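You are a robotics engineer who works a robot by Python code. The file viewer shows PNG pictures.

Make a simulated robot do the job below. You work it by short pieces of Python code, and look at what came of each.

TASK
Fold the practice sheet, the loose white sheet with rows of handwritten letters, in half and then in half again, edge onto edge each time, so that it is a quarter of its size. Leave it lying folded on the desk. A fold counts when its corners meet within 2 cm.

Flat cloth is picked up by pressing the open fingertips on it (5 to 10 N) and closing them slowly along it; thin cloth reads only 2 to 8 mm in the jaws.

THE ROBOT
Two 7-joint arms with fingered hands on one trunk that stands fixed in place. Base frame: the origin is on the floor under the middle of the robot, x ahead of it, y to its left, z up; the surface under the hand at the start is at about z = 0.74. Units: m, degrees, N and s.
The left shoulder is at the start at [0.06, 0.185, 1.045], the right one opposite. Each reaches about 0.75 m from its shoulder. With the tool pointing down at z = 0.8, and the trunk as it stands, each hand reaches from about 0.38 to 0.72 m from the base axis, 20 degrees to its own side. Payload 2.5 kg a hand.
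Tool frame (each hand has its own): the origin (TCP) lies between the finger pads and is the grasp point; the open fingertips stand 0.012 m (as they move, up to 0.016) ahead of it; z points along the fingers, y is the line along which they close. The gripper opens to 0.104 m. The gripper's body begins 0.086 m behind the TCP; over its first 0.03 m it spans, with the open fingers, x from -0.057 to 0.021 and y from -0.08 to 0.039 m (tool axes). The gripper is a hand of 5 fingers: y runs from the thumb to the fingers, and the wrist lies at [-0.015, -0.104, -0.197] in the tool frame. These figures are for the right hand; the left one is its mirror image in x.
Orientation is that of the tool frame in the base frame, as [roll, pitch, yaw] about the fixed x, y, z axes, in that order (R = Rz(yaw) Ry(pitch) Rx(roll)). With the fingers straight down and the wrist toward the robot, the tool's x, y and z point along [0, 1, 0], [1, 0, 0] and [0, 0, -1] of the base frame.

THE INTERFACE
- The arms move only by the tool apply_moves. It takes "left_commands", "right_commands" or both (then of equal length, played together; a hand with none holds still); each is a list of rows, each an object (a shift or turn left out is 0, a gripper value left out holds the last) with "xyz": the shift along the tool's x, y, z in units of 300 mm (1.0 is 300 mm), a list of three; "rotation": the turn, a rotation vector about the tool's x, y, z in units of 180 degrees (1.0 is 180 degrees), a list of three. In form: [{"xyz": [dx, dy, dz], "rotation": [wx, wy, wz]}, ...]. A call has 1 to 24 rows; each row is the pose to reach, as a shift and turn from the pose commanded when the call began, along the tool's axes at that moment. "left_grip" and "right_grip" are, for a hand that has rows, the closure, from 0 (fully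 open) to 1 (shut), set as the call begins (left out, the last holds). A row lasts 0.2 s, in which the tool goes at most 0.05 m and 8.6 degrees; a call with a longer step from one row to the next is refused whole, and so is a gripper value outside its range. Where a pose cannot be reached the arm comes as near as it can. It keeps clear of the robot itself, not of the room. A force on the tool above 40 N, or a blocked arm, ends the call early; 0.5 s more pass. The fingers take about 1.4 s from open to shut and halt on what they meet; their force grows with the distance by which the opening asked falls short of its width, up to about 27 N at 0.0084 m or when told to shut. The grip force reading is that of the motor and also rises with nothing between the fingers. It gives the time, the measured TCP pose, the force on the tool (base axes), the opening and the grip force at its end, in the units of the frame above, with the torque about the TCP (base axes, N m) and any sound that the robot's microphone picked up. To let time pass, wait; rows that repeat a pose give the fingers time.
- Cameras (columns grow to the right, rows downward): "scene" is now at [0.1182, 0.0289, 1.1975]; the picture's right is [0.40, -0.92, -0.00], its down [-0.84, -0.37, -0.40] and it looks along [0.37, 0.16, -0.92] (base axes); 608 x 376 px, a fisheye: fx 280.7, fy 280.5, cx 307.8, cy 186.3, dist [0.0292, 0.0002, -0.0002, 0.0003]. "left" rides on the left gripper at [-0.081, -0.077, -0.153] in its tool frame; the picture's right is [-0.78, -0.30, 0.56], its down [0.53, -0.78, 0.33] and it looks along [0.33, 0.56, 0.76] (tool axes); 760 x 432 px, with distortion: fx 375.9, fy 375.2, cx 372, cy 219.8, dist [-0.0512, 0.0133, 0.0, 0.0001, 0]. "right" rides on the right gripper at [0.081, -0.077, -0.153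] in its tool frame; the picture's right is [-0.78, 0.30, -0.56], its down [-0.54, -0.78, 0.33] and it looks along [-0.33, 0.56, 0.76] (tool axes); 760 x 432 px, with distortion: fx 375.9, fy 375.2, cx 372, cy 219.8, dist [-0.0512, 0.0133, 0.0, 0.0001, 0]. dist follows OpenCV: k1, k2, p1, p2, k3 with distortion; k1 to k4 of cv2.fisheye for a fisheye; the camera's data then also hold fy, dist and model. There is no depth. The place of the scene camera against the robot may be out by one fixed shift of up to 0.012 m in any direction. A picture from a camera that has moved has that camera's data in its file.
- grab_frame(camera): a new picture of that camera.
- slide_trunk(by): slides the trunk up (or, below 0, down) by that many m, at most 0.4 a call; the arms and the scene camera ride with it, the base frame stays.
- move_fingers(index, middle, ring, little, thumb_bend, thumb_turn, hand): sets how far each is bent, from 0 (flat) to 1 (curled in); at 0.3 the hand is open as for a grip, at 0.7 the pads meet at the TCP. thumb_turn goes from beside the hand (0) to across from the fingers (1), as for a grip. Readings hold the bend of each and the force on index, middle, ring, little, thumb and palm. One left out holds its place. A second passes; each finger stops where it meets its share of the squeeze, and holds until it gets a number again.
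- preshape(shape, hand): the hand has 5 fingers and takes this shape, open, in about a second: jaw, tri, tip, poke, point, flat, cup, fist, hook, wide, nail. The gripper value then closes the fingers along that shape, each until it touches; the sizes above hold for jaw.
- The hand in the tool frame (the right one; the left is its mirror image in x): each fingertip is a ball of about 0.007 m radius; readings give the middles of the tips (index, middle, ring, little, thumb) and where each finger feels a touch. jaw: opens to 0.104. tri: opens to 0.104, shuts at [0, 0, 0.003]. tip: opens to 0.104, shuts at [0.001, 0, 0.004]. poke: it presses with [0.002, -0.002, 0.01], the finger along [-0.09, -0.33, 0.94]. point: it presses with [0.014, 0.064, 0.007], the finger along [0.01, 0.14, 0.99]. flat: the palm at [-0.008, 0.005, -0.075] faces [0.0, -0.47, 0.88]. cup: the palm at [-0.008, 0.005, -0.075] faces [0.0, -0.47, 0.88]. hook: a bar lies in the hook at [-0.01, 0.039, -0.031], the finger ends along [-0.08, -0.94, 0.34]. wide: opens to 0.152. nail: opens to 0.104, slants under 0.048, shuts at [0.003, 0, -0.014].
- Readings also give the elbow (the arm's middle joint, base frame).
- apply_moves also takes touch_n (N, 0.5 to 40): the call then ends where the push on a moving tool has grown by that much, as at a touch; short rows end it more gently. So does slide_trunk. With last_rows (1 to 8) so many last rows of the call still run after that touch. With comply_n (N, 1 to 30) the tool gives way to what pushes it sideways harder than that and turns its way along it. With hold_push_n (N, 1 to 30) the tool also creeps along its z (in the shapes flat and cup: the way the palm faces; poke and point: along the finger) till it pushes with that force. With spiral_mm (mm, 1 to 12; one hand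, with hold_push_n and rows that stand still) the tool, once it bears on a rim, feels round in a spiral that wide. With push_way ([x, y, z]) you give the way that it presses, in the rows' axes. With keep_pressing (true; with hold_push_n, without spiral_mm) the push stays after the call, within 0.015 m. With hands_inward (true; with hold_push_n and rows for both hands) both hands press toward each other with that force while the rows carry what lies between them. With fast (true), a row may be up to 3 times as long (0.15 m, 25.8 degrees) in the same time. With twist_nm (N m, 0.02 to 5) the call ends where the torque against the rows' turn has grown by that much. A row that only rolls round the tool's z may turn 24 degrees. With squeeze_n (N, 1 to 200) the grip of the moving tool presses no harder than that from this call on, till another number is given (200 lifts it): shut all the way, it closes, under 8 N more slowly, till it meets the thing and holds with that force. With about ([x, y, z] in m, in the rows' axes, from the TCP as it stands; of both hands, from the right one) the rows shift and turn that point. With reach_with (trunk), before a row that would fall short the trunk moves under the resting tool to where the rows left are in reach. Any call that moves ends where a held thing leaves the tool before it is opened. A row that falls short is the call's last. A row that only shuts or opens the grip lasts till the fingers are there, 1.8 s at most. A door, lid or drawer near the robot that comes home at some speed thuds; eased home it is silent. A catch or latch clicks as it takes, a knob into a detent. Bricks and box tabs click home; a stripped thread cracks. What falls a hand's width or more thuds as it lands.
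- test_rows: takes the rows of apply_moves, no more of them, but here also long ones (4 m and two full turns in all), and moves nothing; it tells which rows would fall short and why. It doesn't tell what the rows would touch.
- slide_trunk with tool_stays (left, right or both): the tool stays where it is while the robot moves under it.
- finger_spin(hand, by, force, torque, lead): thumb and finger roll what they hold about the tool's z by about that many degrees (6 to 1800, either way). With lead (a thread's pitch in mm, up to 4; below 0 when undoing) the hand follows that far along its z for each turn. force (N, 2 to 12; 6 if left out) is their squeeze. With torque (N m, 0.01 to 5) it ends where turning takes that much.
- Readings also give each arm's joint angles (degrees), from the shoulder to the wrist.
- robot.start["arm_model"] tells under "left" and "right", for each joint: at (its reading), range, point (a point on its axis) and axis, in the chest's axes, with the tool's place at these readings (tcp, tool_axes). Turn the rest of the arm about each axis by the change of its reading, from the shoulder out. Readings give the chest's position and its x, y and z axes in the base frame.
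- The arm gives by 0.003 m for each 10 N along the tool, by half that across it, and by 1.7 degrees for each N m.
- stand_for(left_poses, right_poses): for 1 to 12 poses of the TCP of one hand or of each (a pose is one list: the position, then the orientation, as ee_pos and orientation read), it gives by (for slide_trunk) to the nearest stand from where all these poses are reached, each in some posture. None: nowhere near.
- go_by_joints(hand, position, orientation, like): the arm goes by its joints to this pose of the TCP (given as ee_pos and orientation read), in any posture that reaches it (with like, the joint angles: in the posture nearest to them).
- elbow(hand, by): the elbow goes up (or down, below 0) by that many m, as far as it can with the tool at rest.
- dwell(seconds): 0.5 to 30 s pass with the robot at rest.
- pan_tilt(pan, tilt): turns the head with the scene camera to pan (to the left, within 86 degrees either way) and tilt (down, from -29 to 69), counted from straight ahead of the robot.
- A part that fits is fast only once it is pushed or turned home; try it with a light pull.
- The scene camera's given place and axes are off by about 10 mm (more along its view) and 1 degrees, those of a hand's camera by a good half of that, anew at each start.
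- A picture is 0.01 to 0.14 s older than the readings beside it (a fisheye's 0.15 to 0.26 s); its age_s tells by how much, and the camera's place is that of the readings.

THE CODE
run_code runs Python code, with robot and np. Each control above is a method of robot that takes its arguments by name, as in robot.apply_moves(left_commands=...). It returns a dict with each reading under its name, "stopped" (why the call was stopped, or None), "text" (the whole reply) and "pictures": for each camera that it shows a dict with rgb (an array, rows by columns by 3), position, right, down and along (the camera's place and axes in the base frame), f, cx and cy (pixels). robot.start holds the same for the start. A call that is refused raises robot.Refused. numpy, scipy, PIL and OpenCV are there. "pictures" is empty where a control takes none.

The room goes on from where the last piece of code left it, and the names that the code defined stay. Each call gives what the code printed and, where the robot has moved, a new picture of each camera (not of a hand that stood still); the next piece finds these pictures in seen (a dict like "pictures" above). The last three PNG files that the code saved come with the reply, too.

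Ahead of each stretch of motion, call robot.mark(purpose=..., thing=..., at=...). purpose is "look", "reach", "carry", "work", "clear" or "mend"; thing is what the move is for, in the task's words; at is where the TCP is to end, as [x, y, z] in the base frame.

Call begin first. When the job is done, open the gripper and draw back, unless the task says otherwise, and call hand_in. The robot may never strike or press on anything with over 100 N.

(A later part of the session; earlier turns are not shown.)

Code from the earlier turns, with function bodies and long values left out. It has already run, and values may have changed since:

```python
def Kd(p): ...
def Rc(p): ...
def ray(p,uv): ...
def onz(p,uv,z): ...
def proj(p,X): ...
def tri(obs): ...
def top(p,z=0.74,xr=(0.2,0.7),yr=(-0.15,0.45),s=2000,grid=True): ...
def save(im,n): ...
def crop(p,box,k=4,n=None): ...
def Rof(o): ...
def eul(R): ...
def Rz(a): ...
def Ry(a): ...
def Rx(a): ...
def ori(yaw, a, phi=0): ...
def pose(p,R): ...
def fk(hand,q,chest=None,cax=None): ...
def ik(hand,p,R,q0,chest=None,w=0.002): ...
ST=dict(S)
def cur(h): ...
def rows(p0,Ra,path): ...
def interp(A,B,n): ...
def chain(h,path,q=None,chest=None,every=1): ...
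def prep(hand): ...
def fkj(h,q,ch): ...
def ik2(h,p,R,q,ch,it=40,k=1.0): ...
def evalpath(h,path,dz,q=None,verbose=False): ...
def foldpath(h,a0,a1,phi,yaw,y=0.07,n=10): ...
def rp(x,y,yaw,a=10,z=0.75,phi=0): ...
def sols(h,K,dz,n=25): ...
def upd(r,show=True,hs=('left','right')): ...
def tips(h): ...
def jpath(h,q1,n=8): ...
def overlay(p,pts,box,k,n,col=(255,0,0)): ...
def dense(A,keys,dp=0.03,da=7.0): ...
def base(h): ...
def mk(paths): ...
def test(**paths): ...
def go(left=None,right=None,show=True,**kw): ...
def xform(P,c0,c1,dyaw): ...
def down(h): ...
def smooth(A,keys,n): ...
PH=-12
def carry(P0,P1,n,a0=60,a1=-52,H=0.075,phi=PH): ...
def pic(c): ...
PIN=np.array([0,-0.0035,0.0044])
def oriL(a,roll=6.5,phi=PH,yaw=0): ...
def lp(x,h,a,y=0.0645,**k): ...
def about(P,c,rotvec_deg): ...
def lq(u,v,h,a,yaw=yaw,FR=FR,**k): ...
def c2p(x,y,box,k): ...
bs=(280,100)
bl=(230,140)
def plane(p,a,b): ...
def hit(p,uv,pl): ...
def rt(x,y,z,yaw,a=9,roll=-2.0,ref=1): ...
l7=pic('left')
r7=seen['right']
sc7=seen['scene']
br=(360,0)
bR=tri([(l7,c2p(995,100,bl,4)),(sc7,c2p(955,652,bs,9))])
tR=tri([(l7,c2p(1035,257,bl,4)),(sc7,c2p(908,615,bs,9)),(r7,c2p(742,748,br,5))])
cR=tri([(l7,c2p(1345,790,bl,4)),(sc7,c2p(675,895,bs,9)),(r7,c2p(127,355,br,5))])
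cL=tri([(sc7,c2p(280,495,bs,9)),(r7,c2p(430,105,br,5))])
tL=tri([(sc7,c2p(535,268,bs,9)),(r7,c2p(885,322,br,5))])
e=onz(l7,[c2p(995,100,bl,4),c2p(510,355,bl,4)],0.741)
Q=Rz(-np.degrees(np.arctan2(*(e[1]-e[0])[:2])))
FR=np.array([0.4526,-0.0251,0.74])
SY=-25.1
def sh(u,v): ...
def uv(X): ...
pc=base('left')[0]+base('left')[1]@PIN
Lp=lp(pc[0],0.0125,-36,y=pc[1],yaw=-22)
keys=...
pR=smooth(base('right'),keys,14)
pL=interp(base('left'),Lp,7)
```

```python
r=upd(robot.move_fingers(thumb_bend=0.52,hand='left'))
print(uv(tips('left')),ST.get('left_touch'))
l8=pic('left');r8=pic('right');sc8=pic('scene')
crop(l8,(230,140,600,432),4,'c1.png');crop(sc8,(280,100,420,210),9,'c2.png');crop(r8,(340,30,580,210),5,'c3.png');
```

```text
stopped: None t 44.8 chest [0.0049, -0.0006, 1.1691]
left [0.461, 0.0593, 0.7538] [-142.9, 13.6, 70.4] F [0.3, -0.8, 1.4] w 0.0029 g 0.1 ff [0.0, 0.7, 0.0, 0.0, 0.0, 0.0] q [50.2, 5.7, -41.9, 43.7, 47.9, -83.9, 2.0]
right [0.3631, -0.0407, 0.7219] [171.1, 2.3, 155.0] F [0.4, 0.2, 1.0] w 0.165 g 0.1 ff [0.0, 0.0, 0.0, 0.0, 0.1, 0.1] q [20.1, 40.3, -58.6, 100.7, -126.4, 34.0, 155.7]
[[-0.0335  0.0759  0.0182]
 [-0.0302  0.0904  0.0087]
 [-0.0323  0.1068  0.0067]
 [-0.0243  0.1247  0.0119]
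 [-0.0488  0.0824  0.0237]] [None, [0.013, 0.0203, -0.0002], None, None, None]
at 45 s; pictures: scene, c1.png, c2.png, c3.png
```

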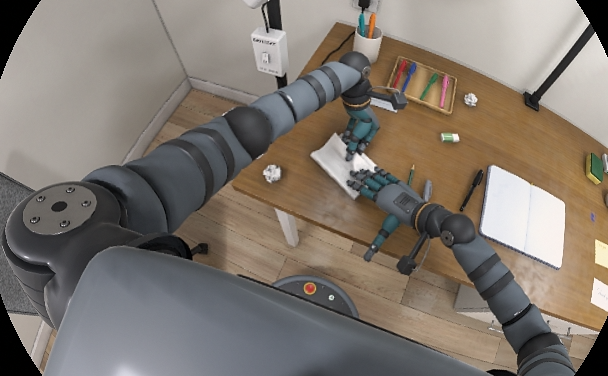

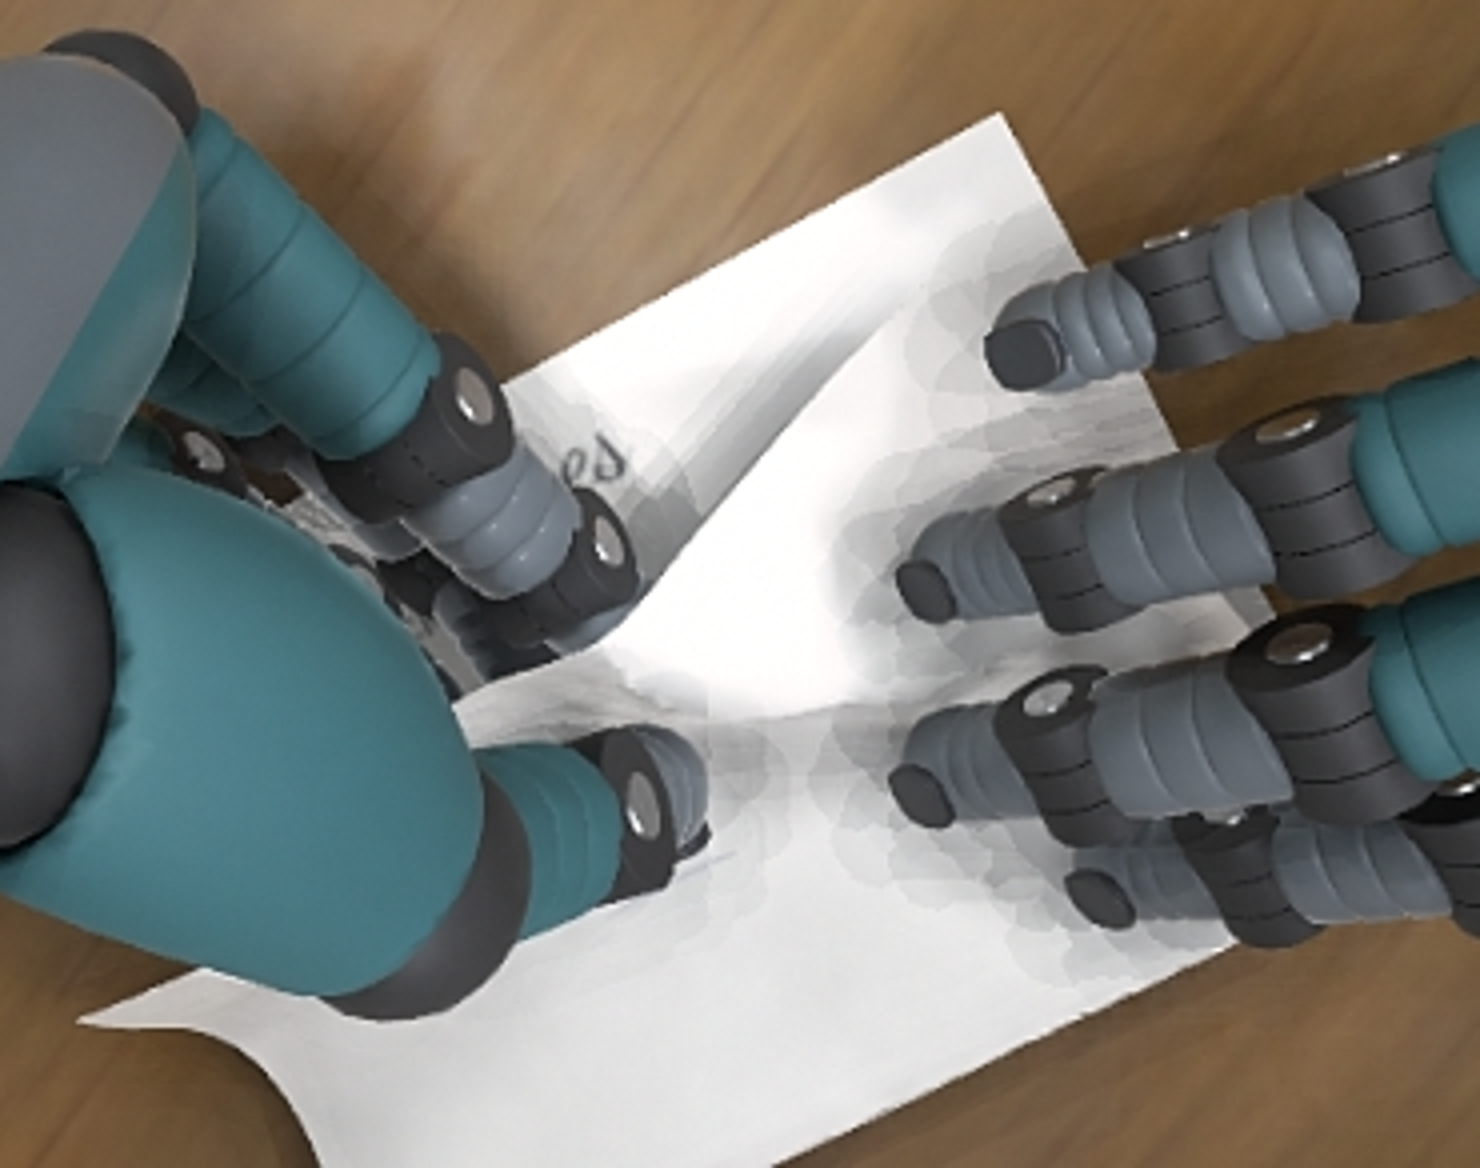

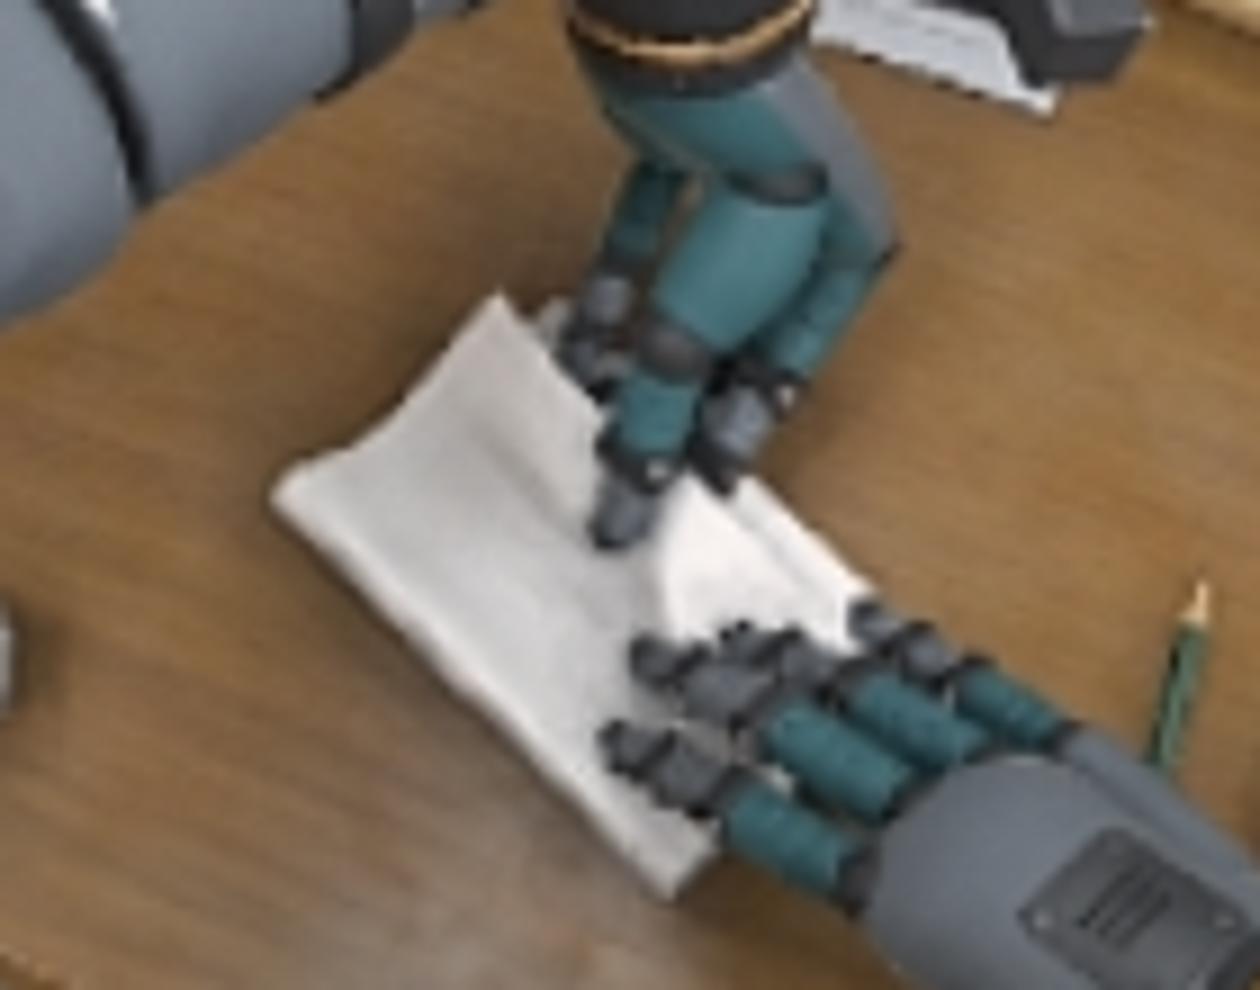

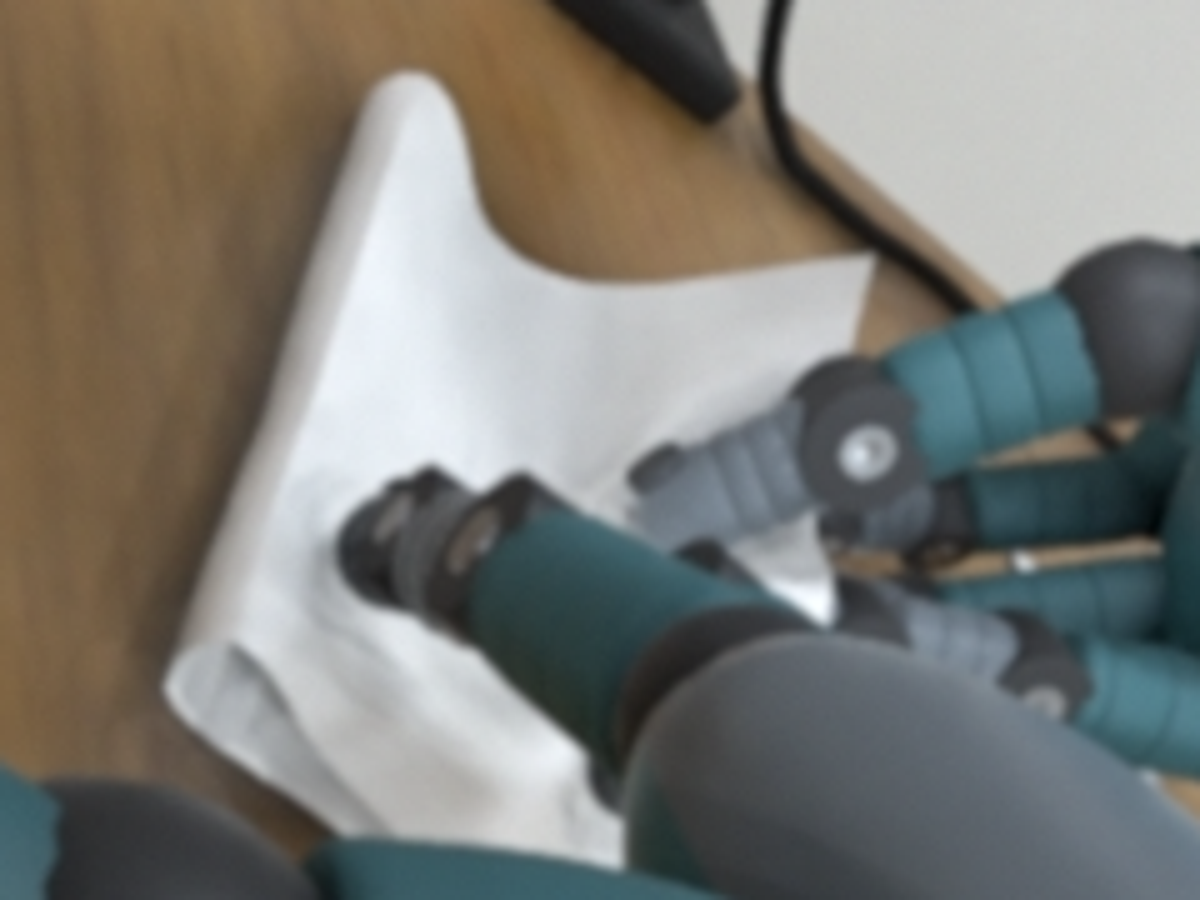

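```python
TL=np.array(ST['left_fingertips']);print(TL,ST['left_bend'])
def lt(x,y,z,a,yaw=SY,roll=6.5,phi=PH,ref=1):
    R=oriL(a,roll=roll,phi=phi,yaw=yaw);return (np.array([x,y,z])-R@TL[ref],R)
K1=lt(*sh(-0.026,0.090),0.7515,-34,yaw=-22.5);K2=lt(*sh(-0.012,0.088),0.752,-28,yaw=-24,phi=-9);K3=lt(*sh(-0.001,0.085),0.752,-20,phi=-6,roll=4)
for K in(K1,K2,K3): print(uv(K[0]+TL@K[1].T))
pL=smooth(base('left'),[K1,K2,K3],8);test(left=pL)
r=go(left=pL)
print(uv(tips('left')))
l9=pic('left');r9=pic('right');sc9=pic('scene')
crop(l9,(230,140,600,432),4,'c1.png');crop(sc9,(280,100,420,210),9,'c2.png');crop(r9,(340,30,580,210),5,'c3.png');
```

```text
[[-0.0045 -0.0066  0.0007]
 [ 0.0115  0.0007  0.0026]
 [ 0.028  -0.0009  0.0013]
 [ 0.0433  0.0014 -0.0117]
 [ 0.0019 -0.0226  0.0037]] [0.73, 0.72, 0.72, 0.72, 0.64, 1.0]
[[-0.0299  0.0755  0.0208]
 [-0.026   0.09    0.0115]
 [-0.0277  0.1064  0.0096]
 [-0.0196  0.1241  0.0151]
 [-0.0452  0.0822  0.0258]]
[[-0.0176  0.0733  0.0201]
 [-0.012   0.088   0.012 ]
 [-0.0127  0.1046  0.0107]
 [-0.0044  0.1215  0.018 ]
 [-0.0331  0.0806  0.0237]]
[[-0.0077  0.0698  0.0182]
 [-0.001   0.085   0.012 ]
 [-0.0016  0.1016  0.0117]
 [ 0.0056  0.118   0.0212]
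 [-0.0235  0.077   0.0201]]
every row is in reach
left fingertips at the last pose, as now bent (base frame): [[0.474, 0.04, 0.759], [0.486, 0.051, 0.752], [0.493, 0.066, 0.753], [0.506, 0.079, 0.762], [0.462, 0.054, 0.761]]
stopped: None t 47.3 chest [0.0049, -0.0005, 1.1691]
left [0.4821, 0.0421, 0.7562] [-159.4, 7.2, 63.7] F [-0.2, 0.2, 0.2] w 0.0142 g 0.1 ff [0.1, 0.1, 0.0, 0.1, 0.0, 0.0] q [42.2, 10.8, -44.1, 65.3, 39.7, -75.2, 7.0]
[[-0.0099  0.0686  0.0186]
 [-0.0019  0.0839  0.0114]
 [-0.0025  0.1011  0.0118]
 [ 0.0046  0.1175  0.0211]
 [-0.035   0.0791  0.0244]]
at 47 s; pictures: scene, left, c1.png, c2.png, c3.png
```

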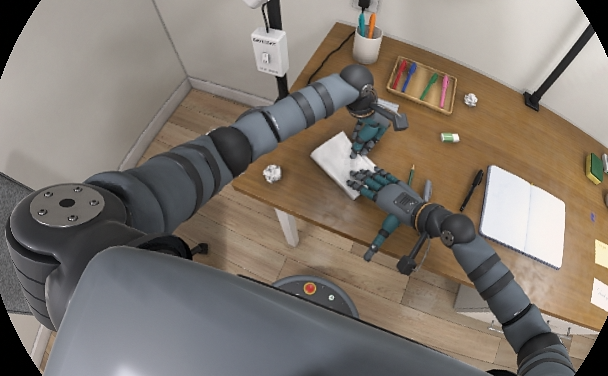

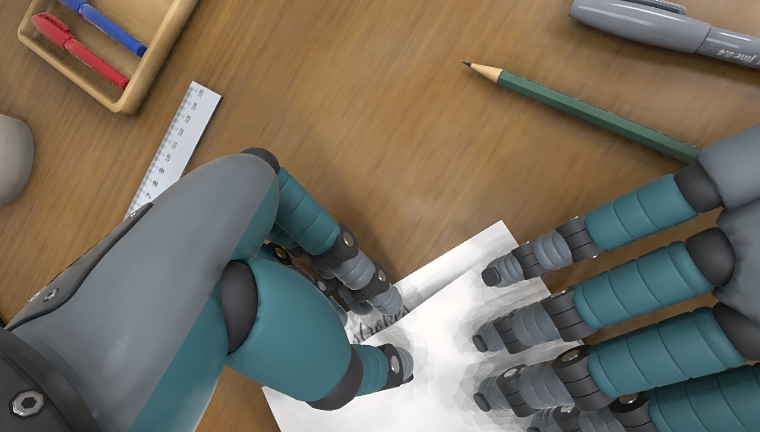

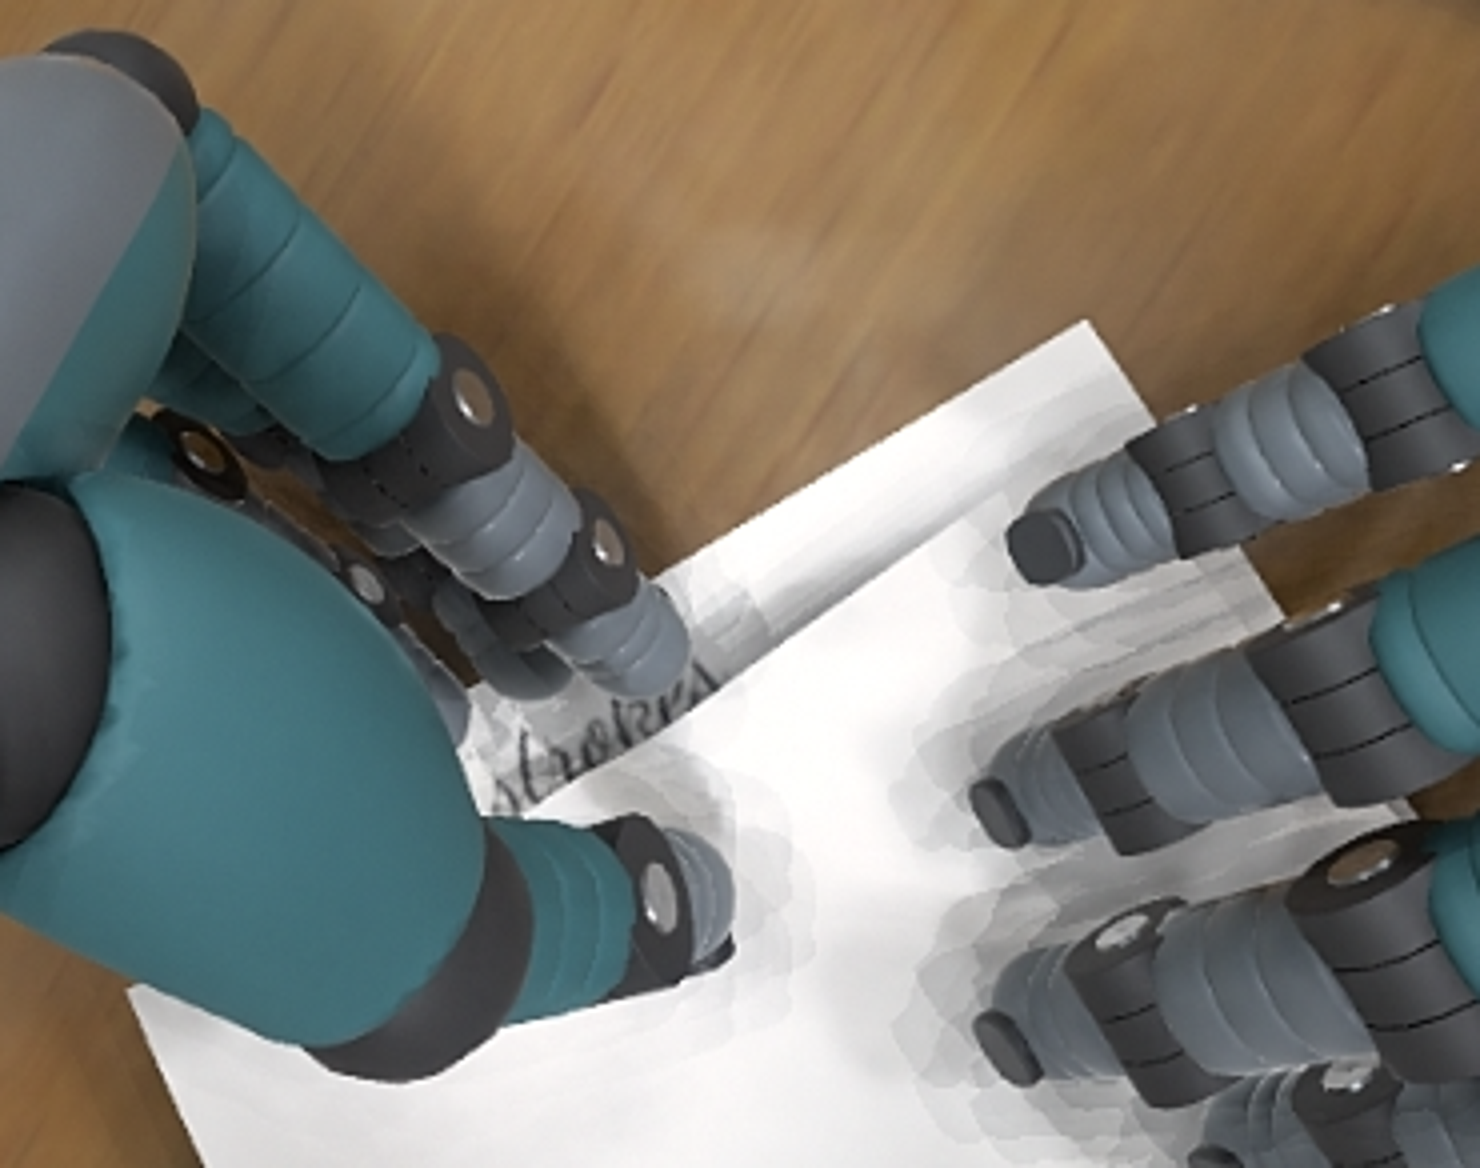

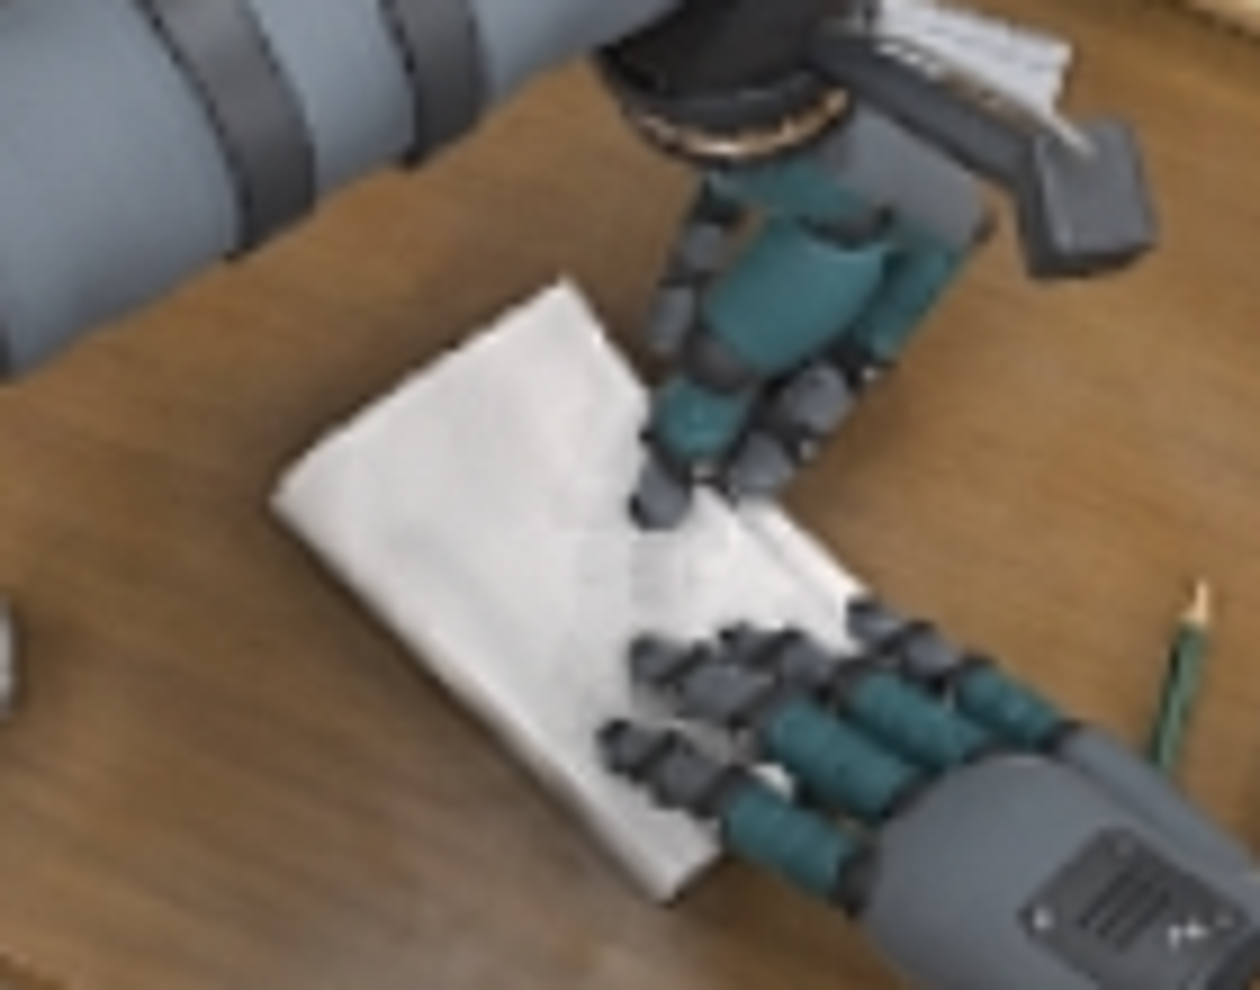

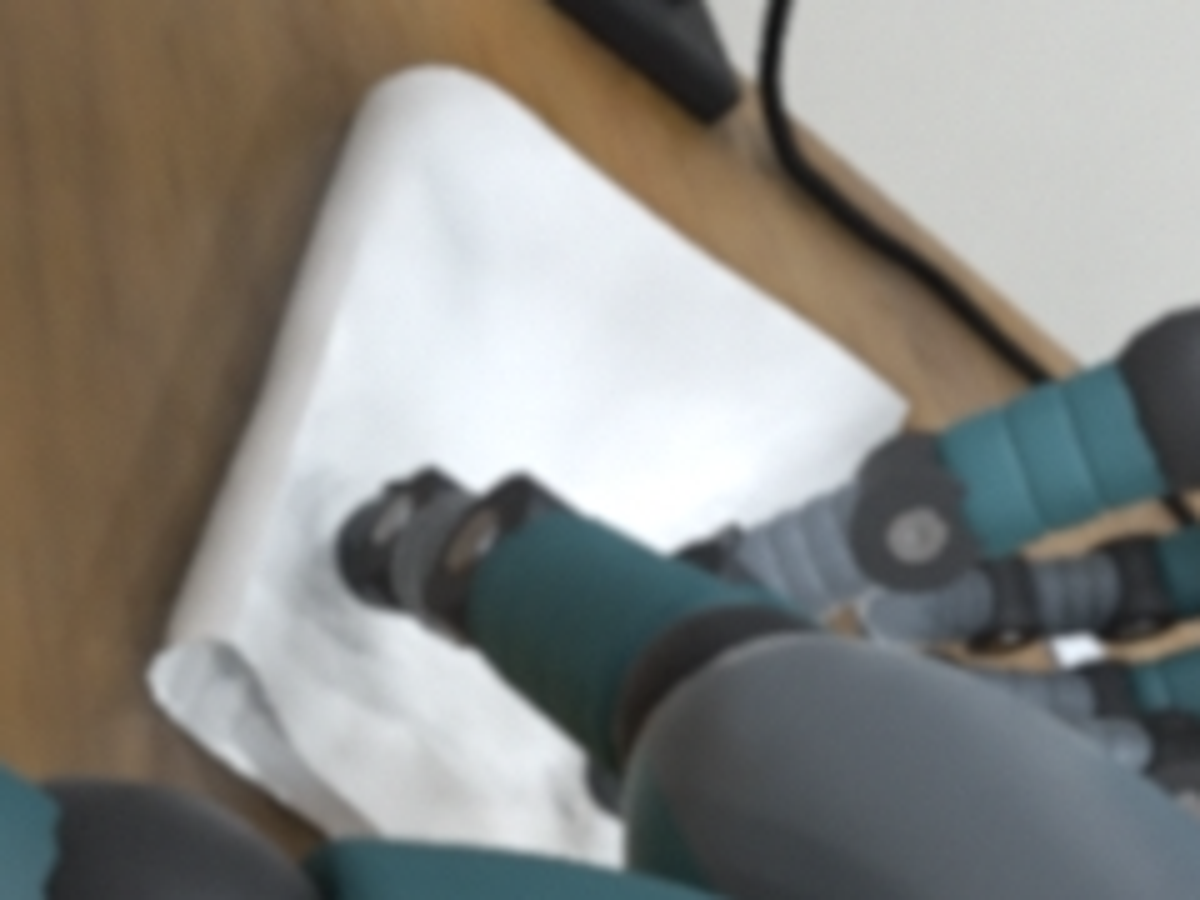

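```python
br=(340,30)
e=onz(l9,[c2p(1086,320,bl,4),c2p(660,577,bl,4),c2p(470,685,bl,4)],0.741);print(uv(e))
for z in(0.742,0.75,0.756): print(z,uv(onz(l9,[c2p(985,490,bl,4),c2p(760,660,bl,4),c2p(530,810,bl,4),c2p(127,990,bl,4)],z))[:,:2].ravel())
print('topL',uv(tri([(sc9,c2p(565,277,bs,9)),(r9,c2p(910,405,br,5))])[0]))
print('crL',uv(tri([(sc9,c2p(272,503,bs,9)),(r9,c2p(368,100,br,5))])[0]))
print('crR',uv(tri([(sc9,c2p(665,903,bs,9)),(r9,c2p(148,675,br,5))])[0]))
im=crop(l9,(420,205,580,330),8).astype(float);im=np.clip((im-150)*255/105,0,255).astype(np.uint8);save(im,'c1.png')
```

```text
[[-0.0034 -0.0001  0.001 ]
 [-0.0027  0.0632  0.001 ]
 [-0.0017  0.094   0.001 ]]
0.742 [-0.0146  0.0215 -0.0184  0.057  -0.02    0.0944 -0.0136  0.1632]
0.75 [-0.0149  0.0211 -0.0185  0.0551 -0.02    0.091  -0.0139  0.157 ]
0.756 [-0.015   0.0208 -0.0185  0.0538 -0.02    0.0885 -0.0141  0.1523]
topL [-0.0106  0.1409  0.0342]
crL [-0.104   0.1535  0.0021]
crR [-0.1046  0.0056 -0.0028]
at 47 s; pictures: c1.png
```

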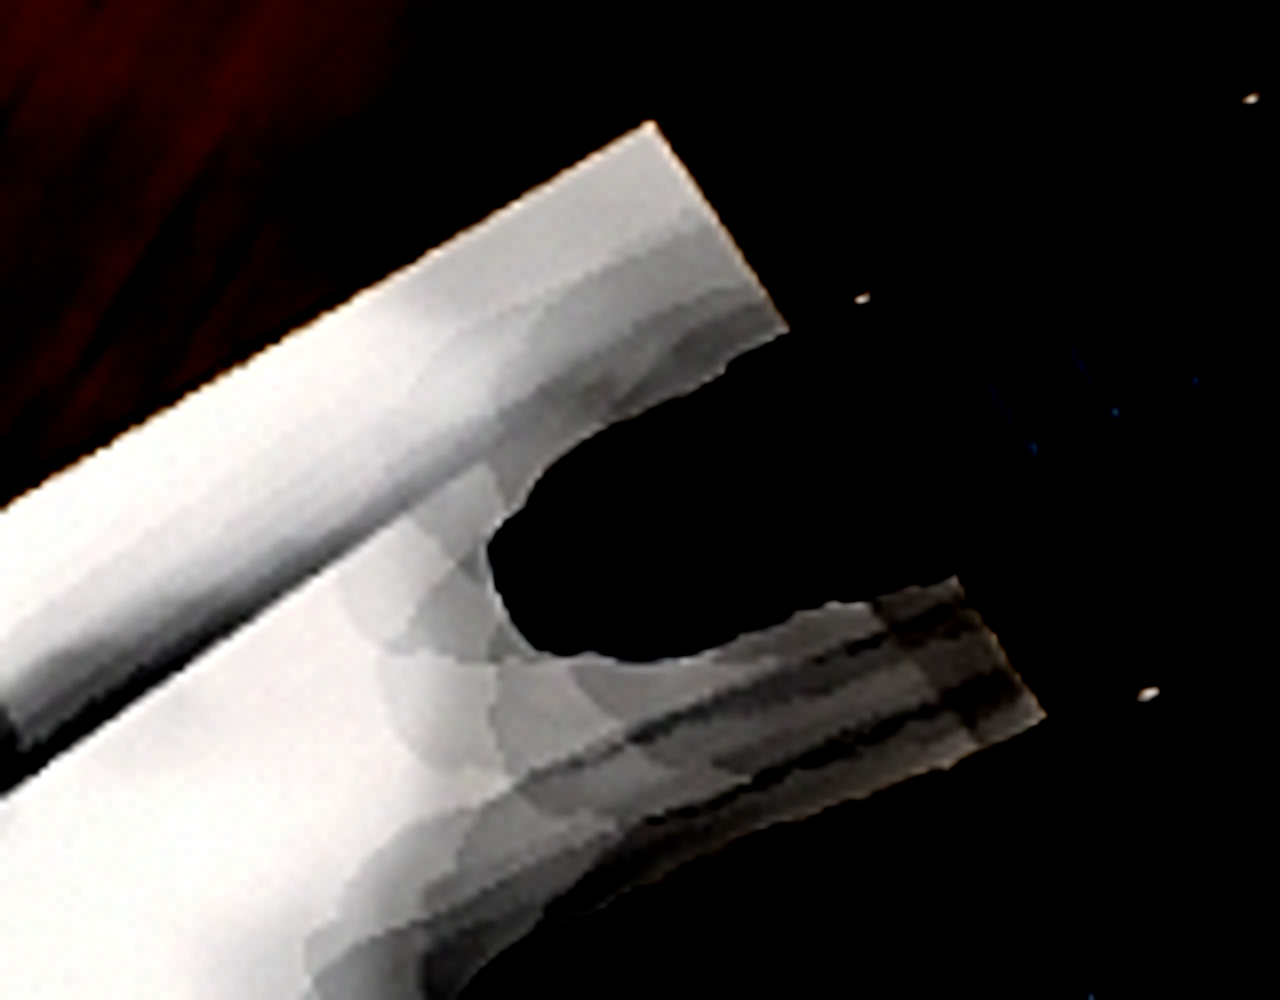

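```python
r=upd(robot.move_fingers(index=0.685,hand='left'),False)
print(uv(tips('left')))
A=base('left');dU=Rz(SY)[:,0];dV=Rz(SY)[:,1];Z=np.array([0,0,1.])
B=(A[0]-0.0045*dU-0.0075*Z,A[1])
r=go(left=interp(A,B,3)+[B]);print(uv(tips('left')),ST.get('left_touch'))
A=base('right');B=(A[0]+0.013*dU-0.004*dV-0.004*Z,A[1])
r=go(right=interp((A[0]-0.002*Z,A[1]),B,7));print(uv(tips('right')),ST['left_wrist_force'])
l9=pic('left');r9=pic('right');sc9=pic('scene')
crop(l9,(230,140,600,432),4,'c1.png');crop(sc9,(280,100,420,210),9,'c2.png');crop(r9,(340,30,580,210),5,'c3.png');
```

```text
[[-0.0039  0.0679  0.0144]
 [-0.0018  0.0838  0.0114]
 [-0.0025  0.101   0.0118]
 [ 0.0046  0.1174  0.0211]
 [-0.035   0.079   0.0244]]
stopped: None t 49.5 chest [0.0045, -0.0004, 1.1692]
left [0.4788, 0.0428, 0.7511] [-159.9, 7.1, 63.5] F [0.9, 0.0, 4.1] w 0.0224 g 1.6 ff [2.3, 0.1, 0.0, 0.0, 0.1, 0.1] q [41.2, 11.3, -44.2, 66.0, 39.4, -74.5, 7.0]
[[-0.0047  0.0655  0.0079]
 [-0.0053  0.0833  0.0062]
 [-0.0057  0.1003  0.0067]
 [ 0.0013  0.1167  0.0162]
 [-0.0384  0.0784  0.019 ]] [[-0.0024, 0.005, 0.0109], None, None, None, None]
stopped: None t 51.2 chest [0.0046, -0.0006, 1.1691]
right [0.3709, -0.0475, 0.7204] [171.0, 2.3, 155.0] F [0.3, 1.2, 0.0] w 0.1649 g 0.1 ff [0.0, 0.0, 0.0, 0.0, 0.0, 0.1] q [21.8, 40.6, -59.1, 97.7, -121.3, 32.8, 151.3]
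[[-0.077   0.0331  0.0136]
 [-0.056   0.0454  0.0136]
 [-0.0349  0.0321  0.0131]
 [-0.0134  0.0137  0.0285]
 [-0.1749 -0.1118  0.0563]] [1.2, 0.1, 4.0]
at 51 s; pictures: scene, right, left, c1.png, c2.png, c3.png
```

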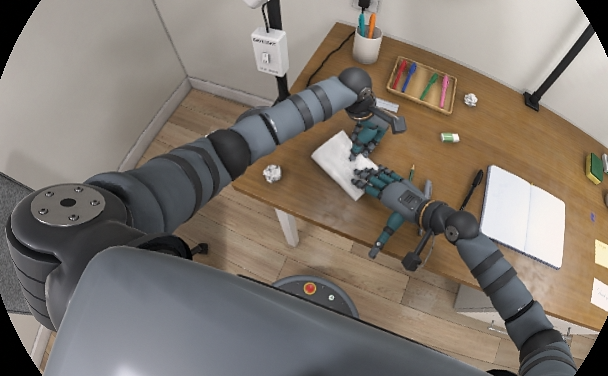

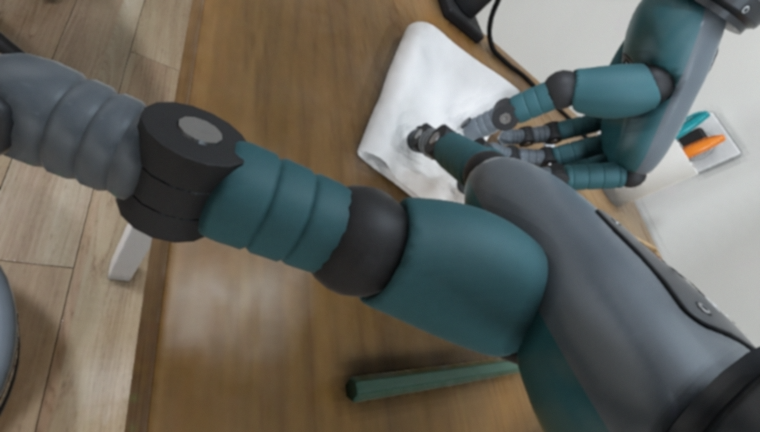

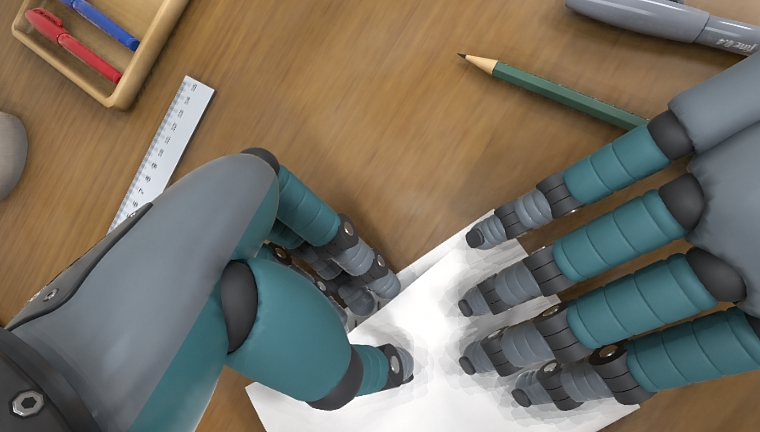

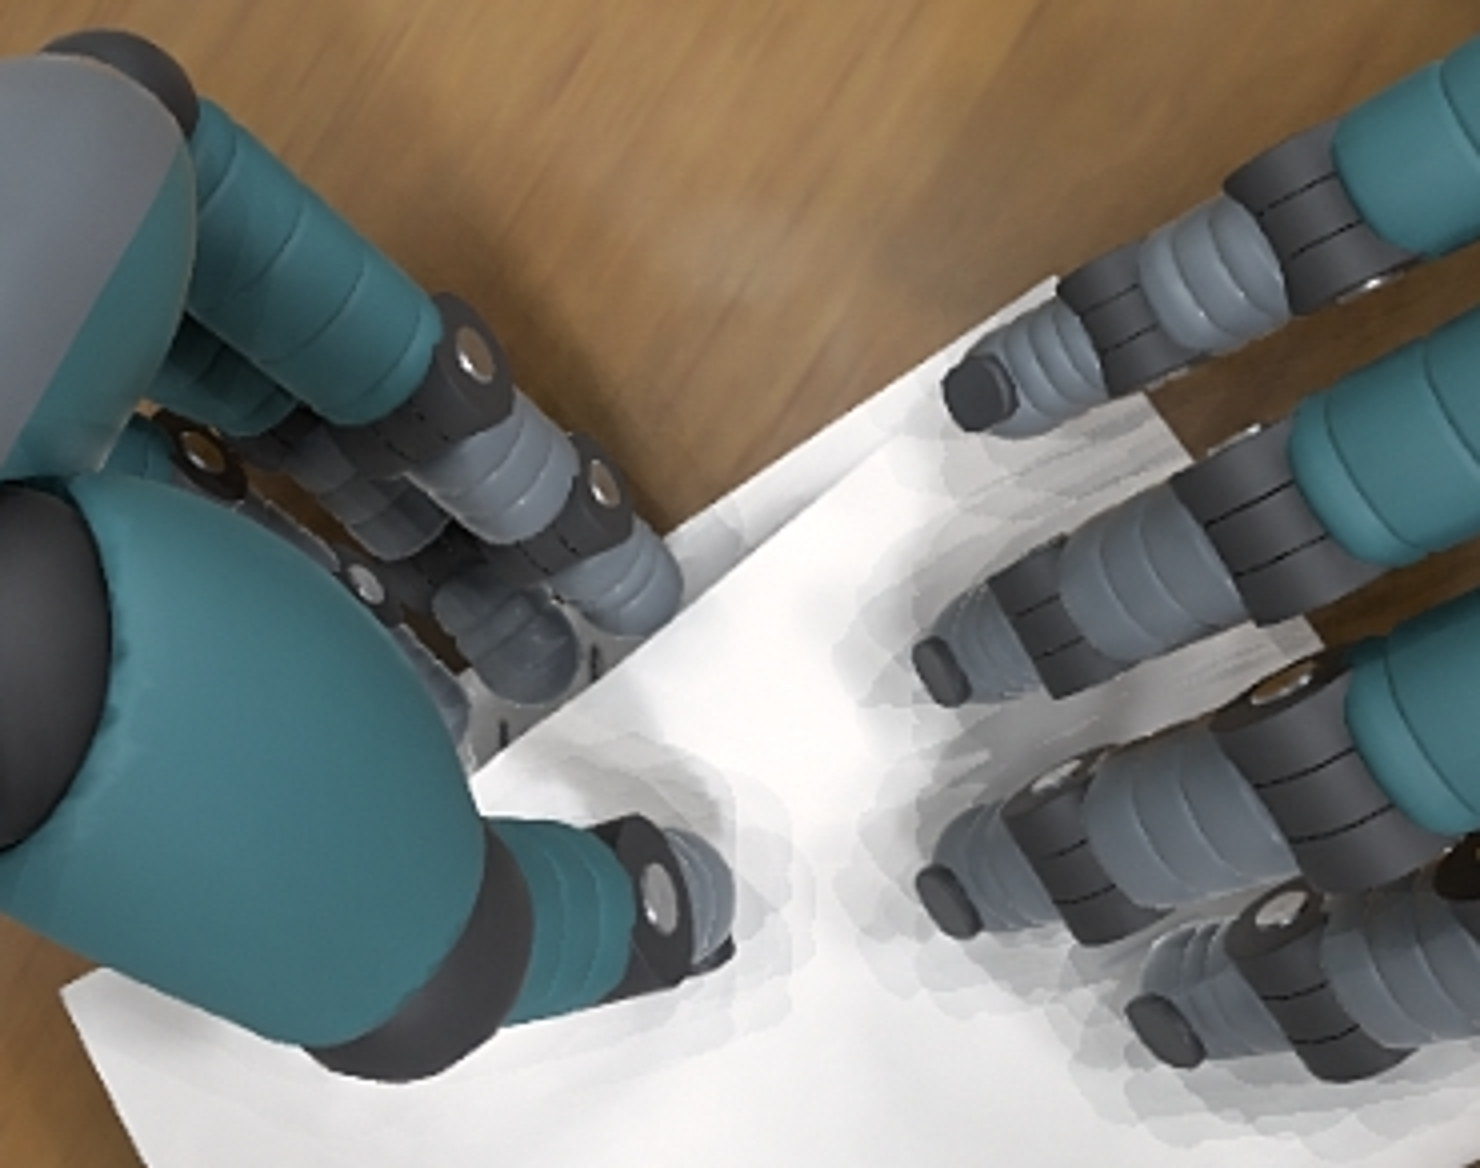

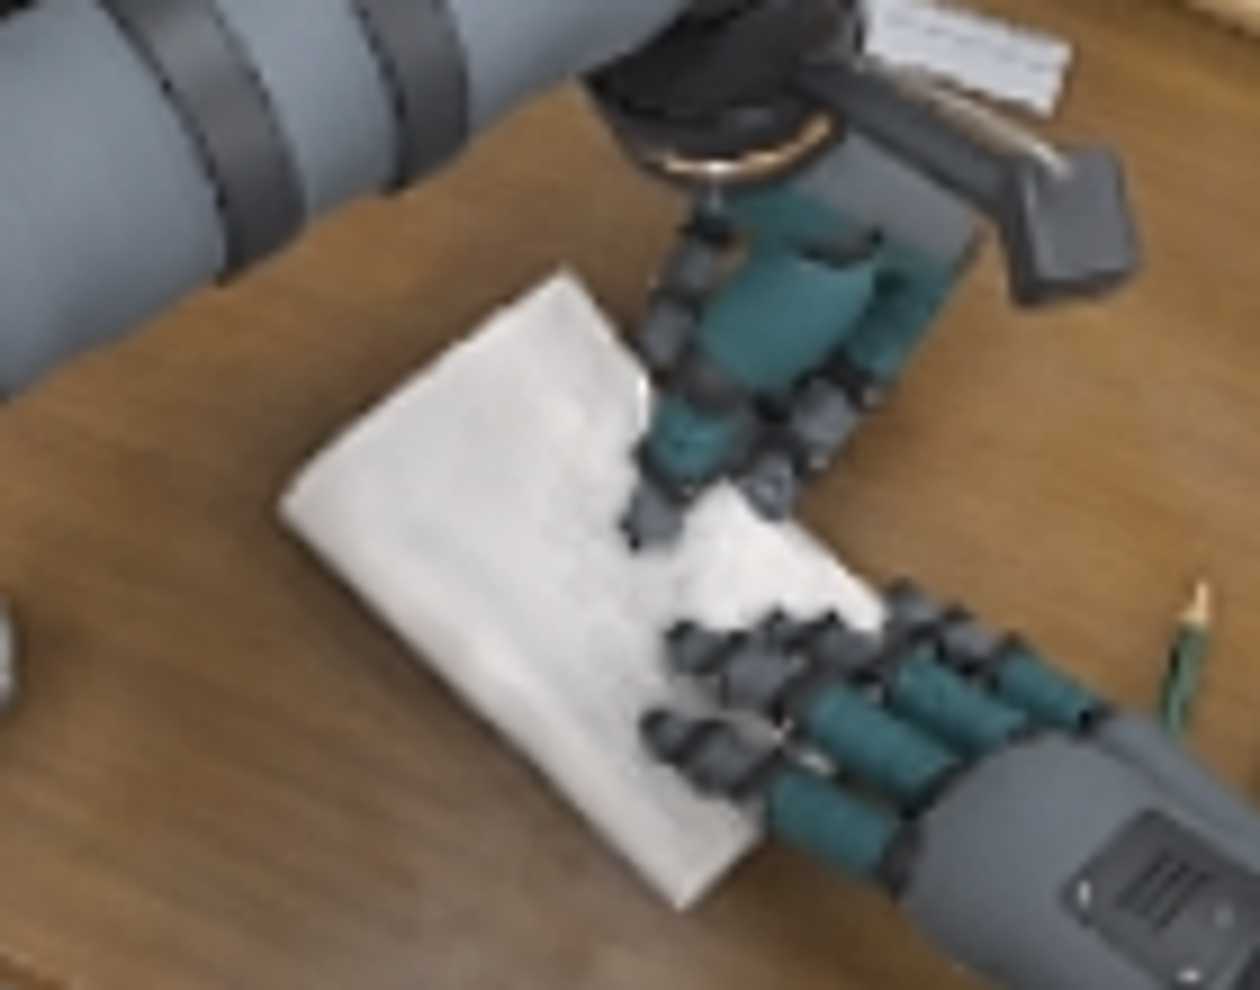

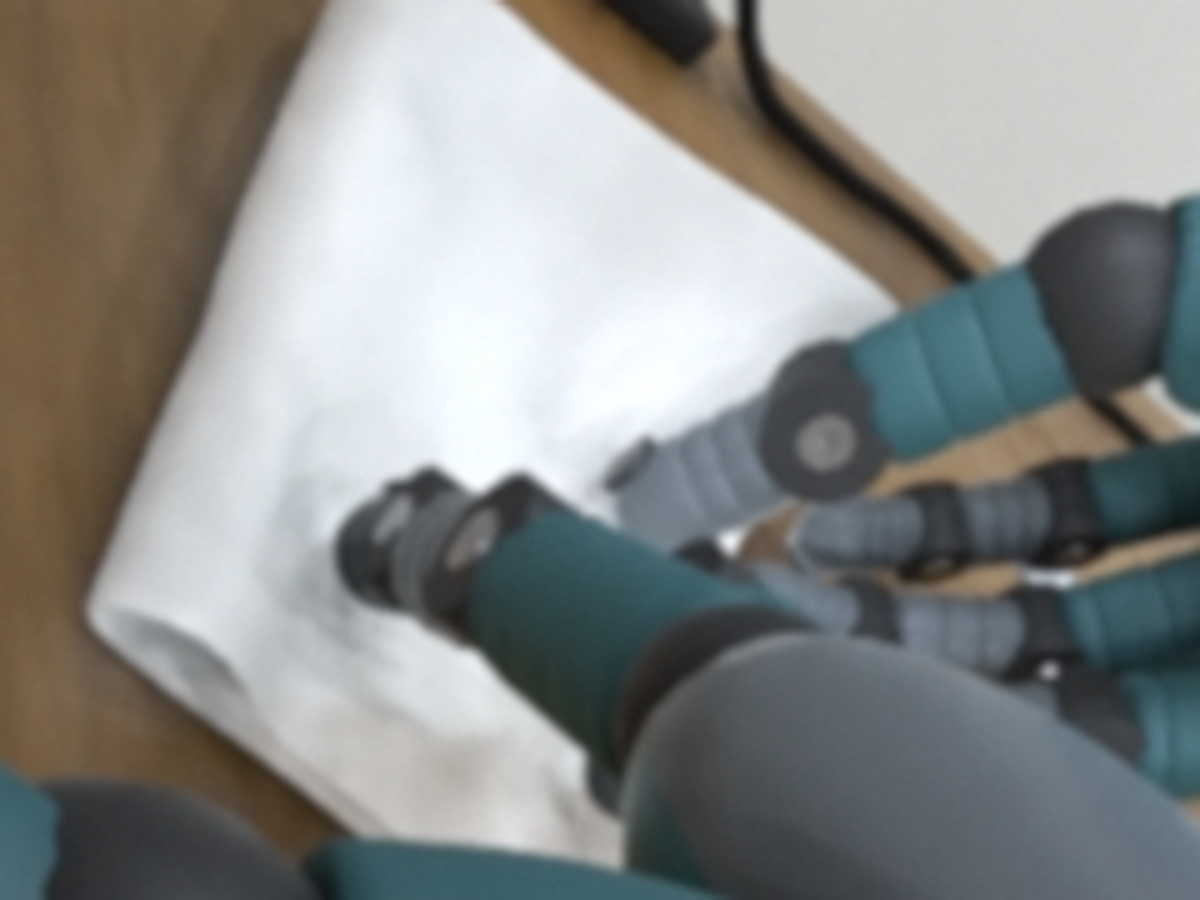

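```python
e=onz(l9,[c2p(1057,274,bl,4),c2p(670,533,bl,4),c2p(470,668,bl,4)],0.741);print(uv(e))
for z in(0.744,0.752,0.77): print(z,uv(onz(l9,[c2p(895,440,bl,4),c2p(690,605,bl,4),c2p(480,770,bl,4),c2p(60,992,bl,4)],z))[:,:2].ravel())
print('topL',uv(tri([(sc9,c2p(565,267,bs,9)),(l9,c2p(60,992,bl,4))])[0]))
print('crL',uv(onz(sc9,[c2p(278,508,bs,9)],0.748)),'crR',uv(onz(sc9,[c2p(683,912,bs,9)],0.744)),uv(onz(l9,[(639,405)],0.744)))
im=crop(l9,(420,195,580,320),8).astype(float);im=np.clip((im-110)*255/145,0,255).astype(np.uint8);save(im,'c1.png')
```

```text
[[-0.0013  0.0012  0.001 ]
 [-0.0031  0.0591  0.001 ]
 [-0.0045  0.0921  0.001 ]]
0.744 [-0.0083  0.0282 -0.0125  0.0608 -0.0167  0.0963 -0.0138  0.1695]
0.752 [-0.009   0.0276 -0.013   0.0588 -0.0171  0.0927 -0.0142  0.1628]
0.77 [-0.0106  0.0262 -0.0142  0.0542 -0.0179  0.0847 -0.0153  0.1477]
topL [-0.0154  0.1378  0.0437]
crL [[-0.1049  0.1489  0.008 ]] crR [[-0.1036 -0.0003  0.004 ]] [[-0.1032 -0.0024  0.004 ]]
at 51 s; pictures: c1.png
```

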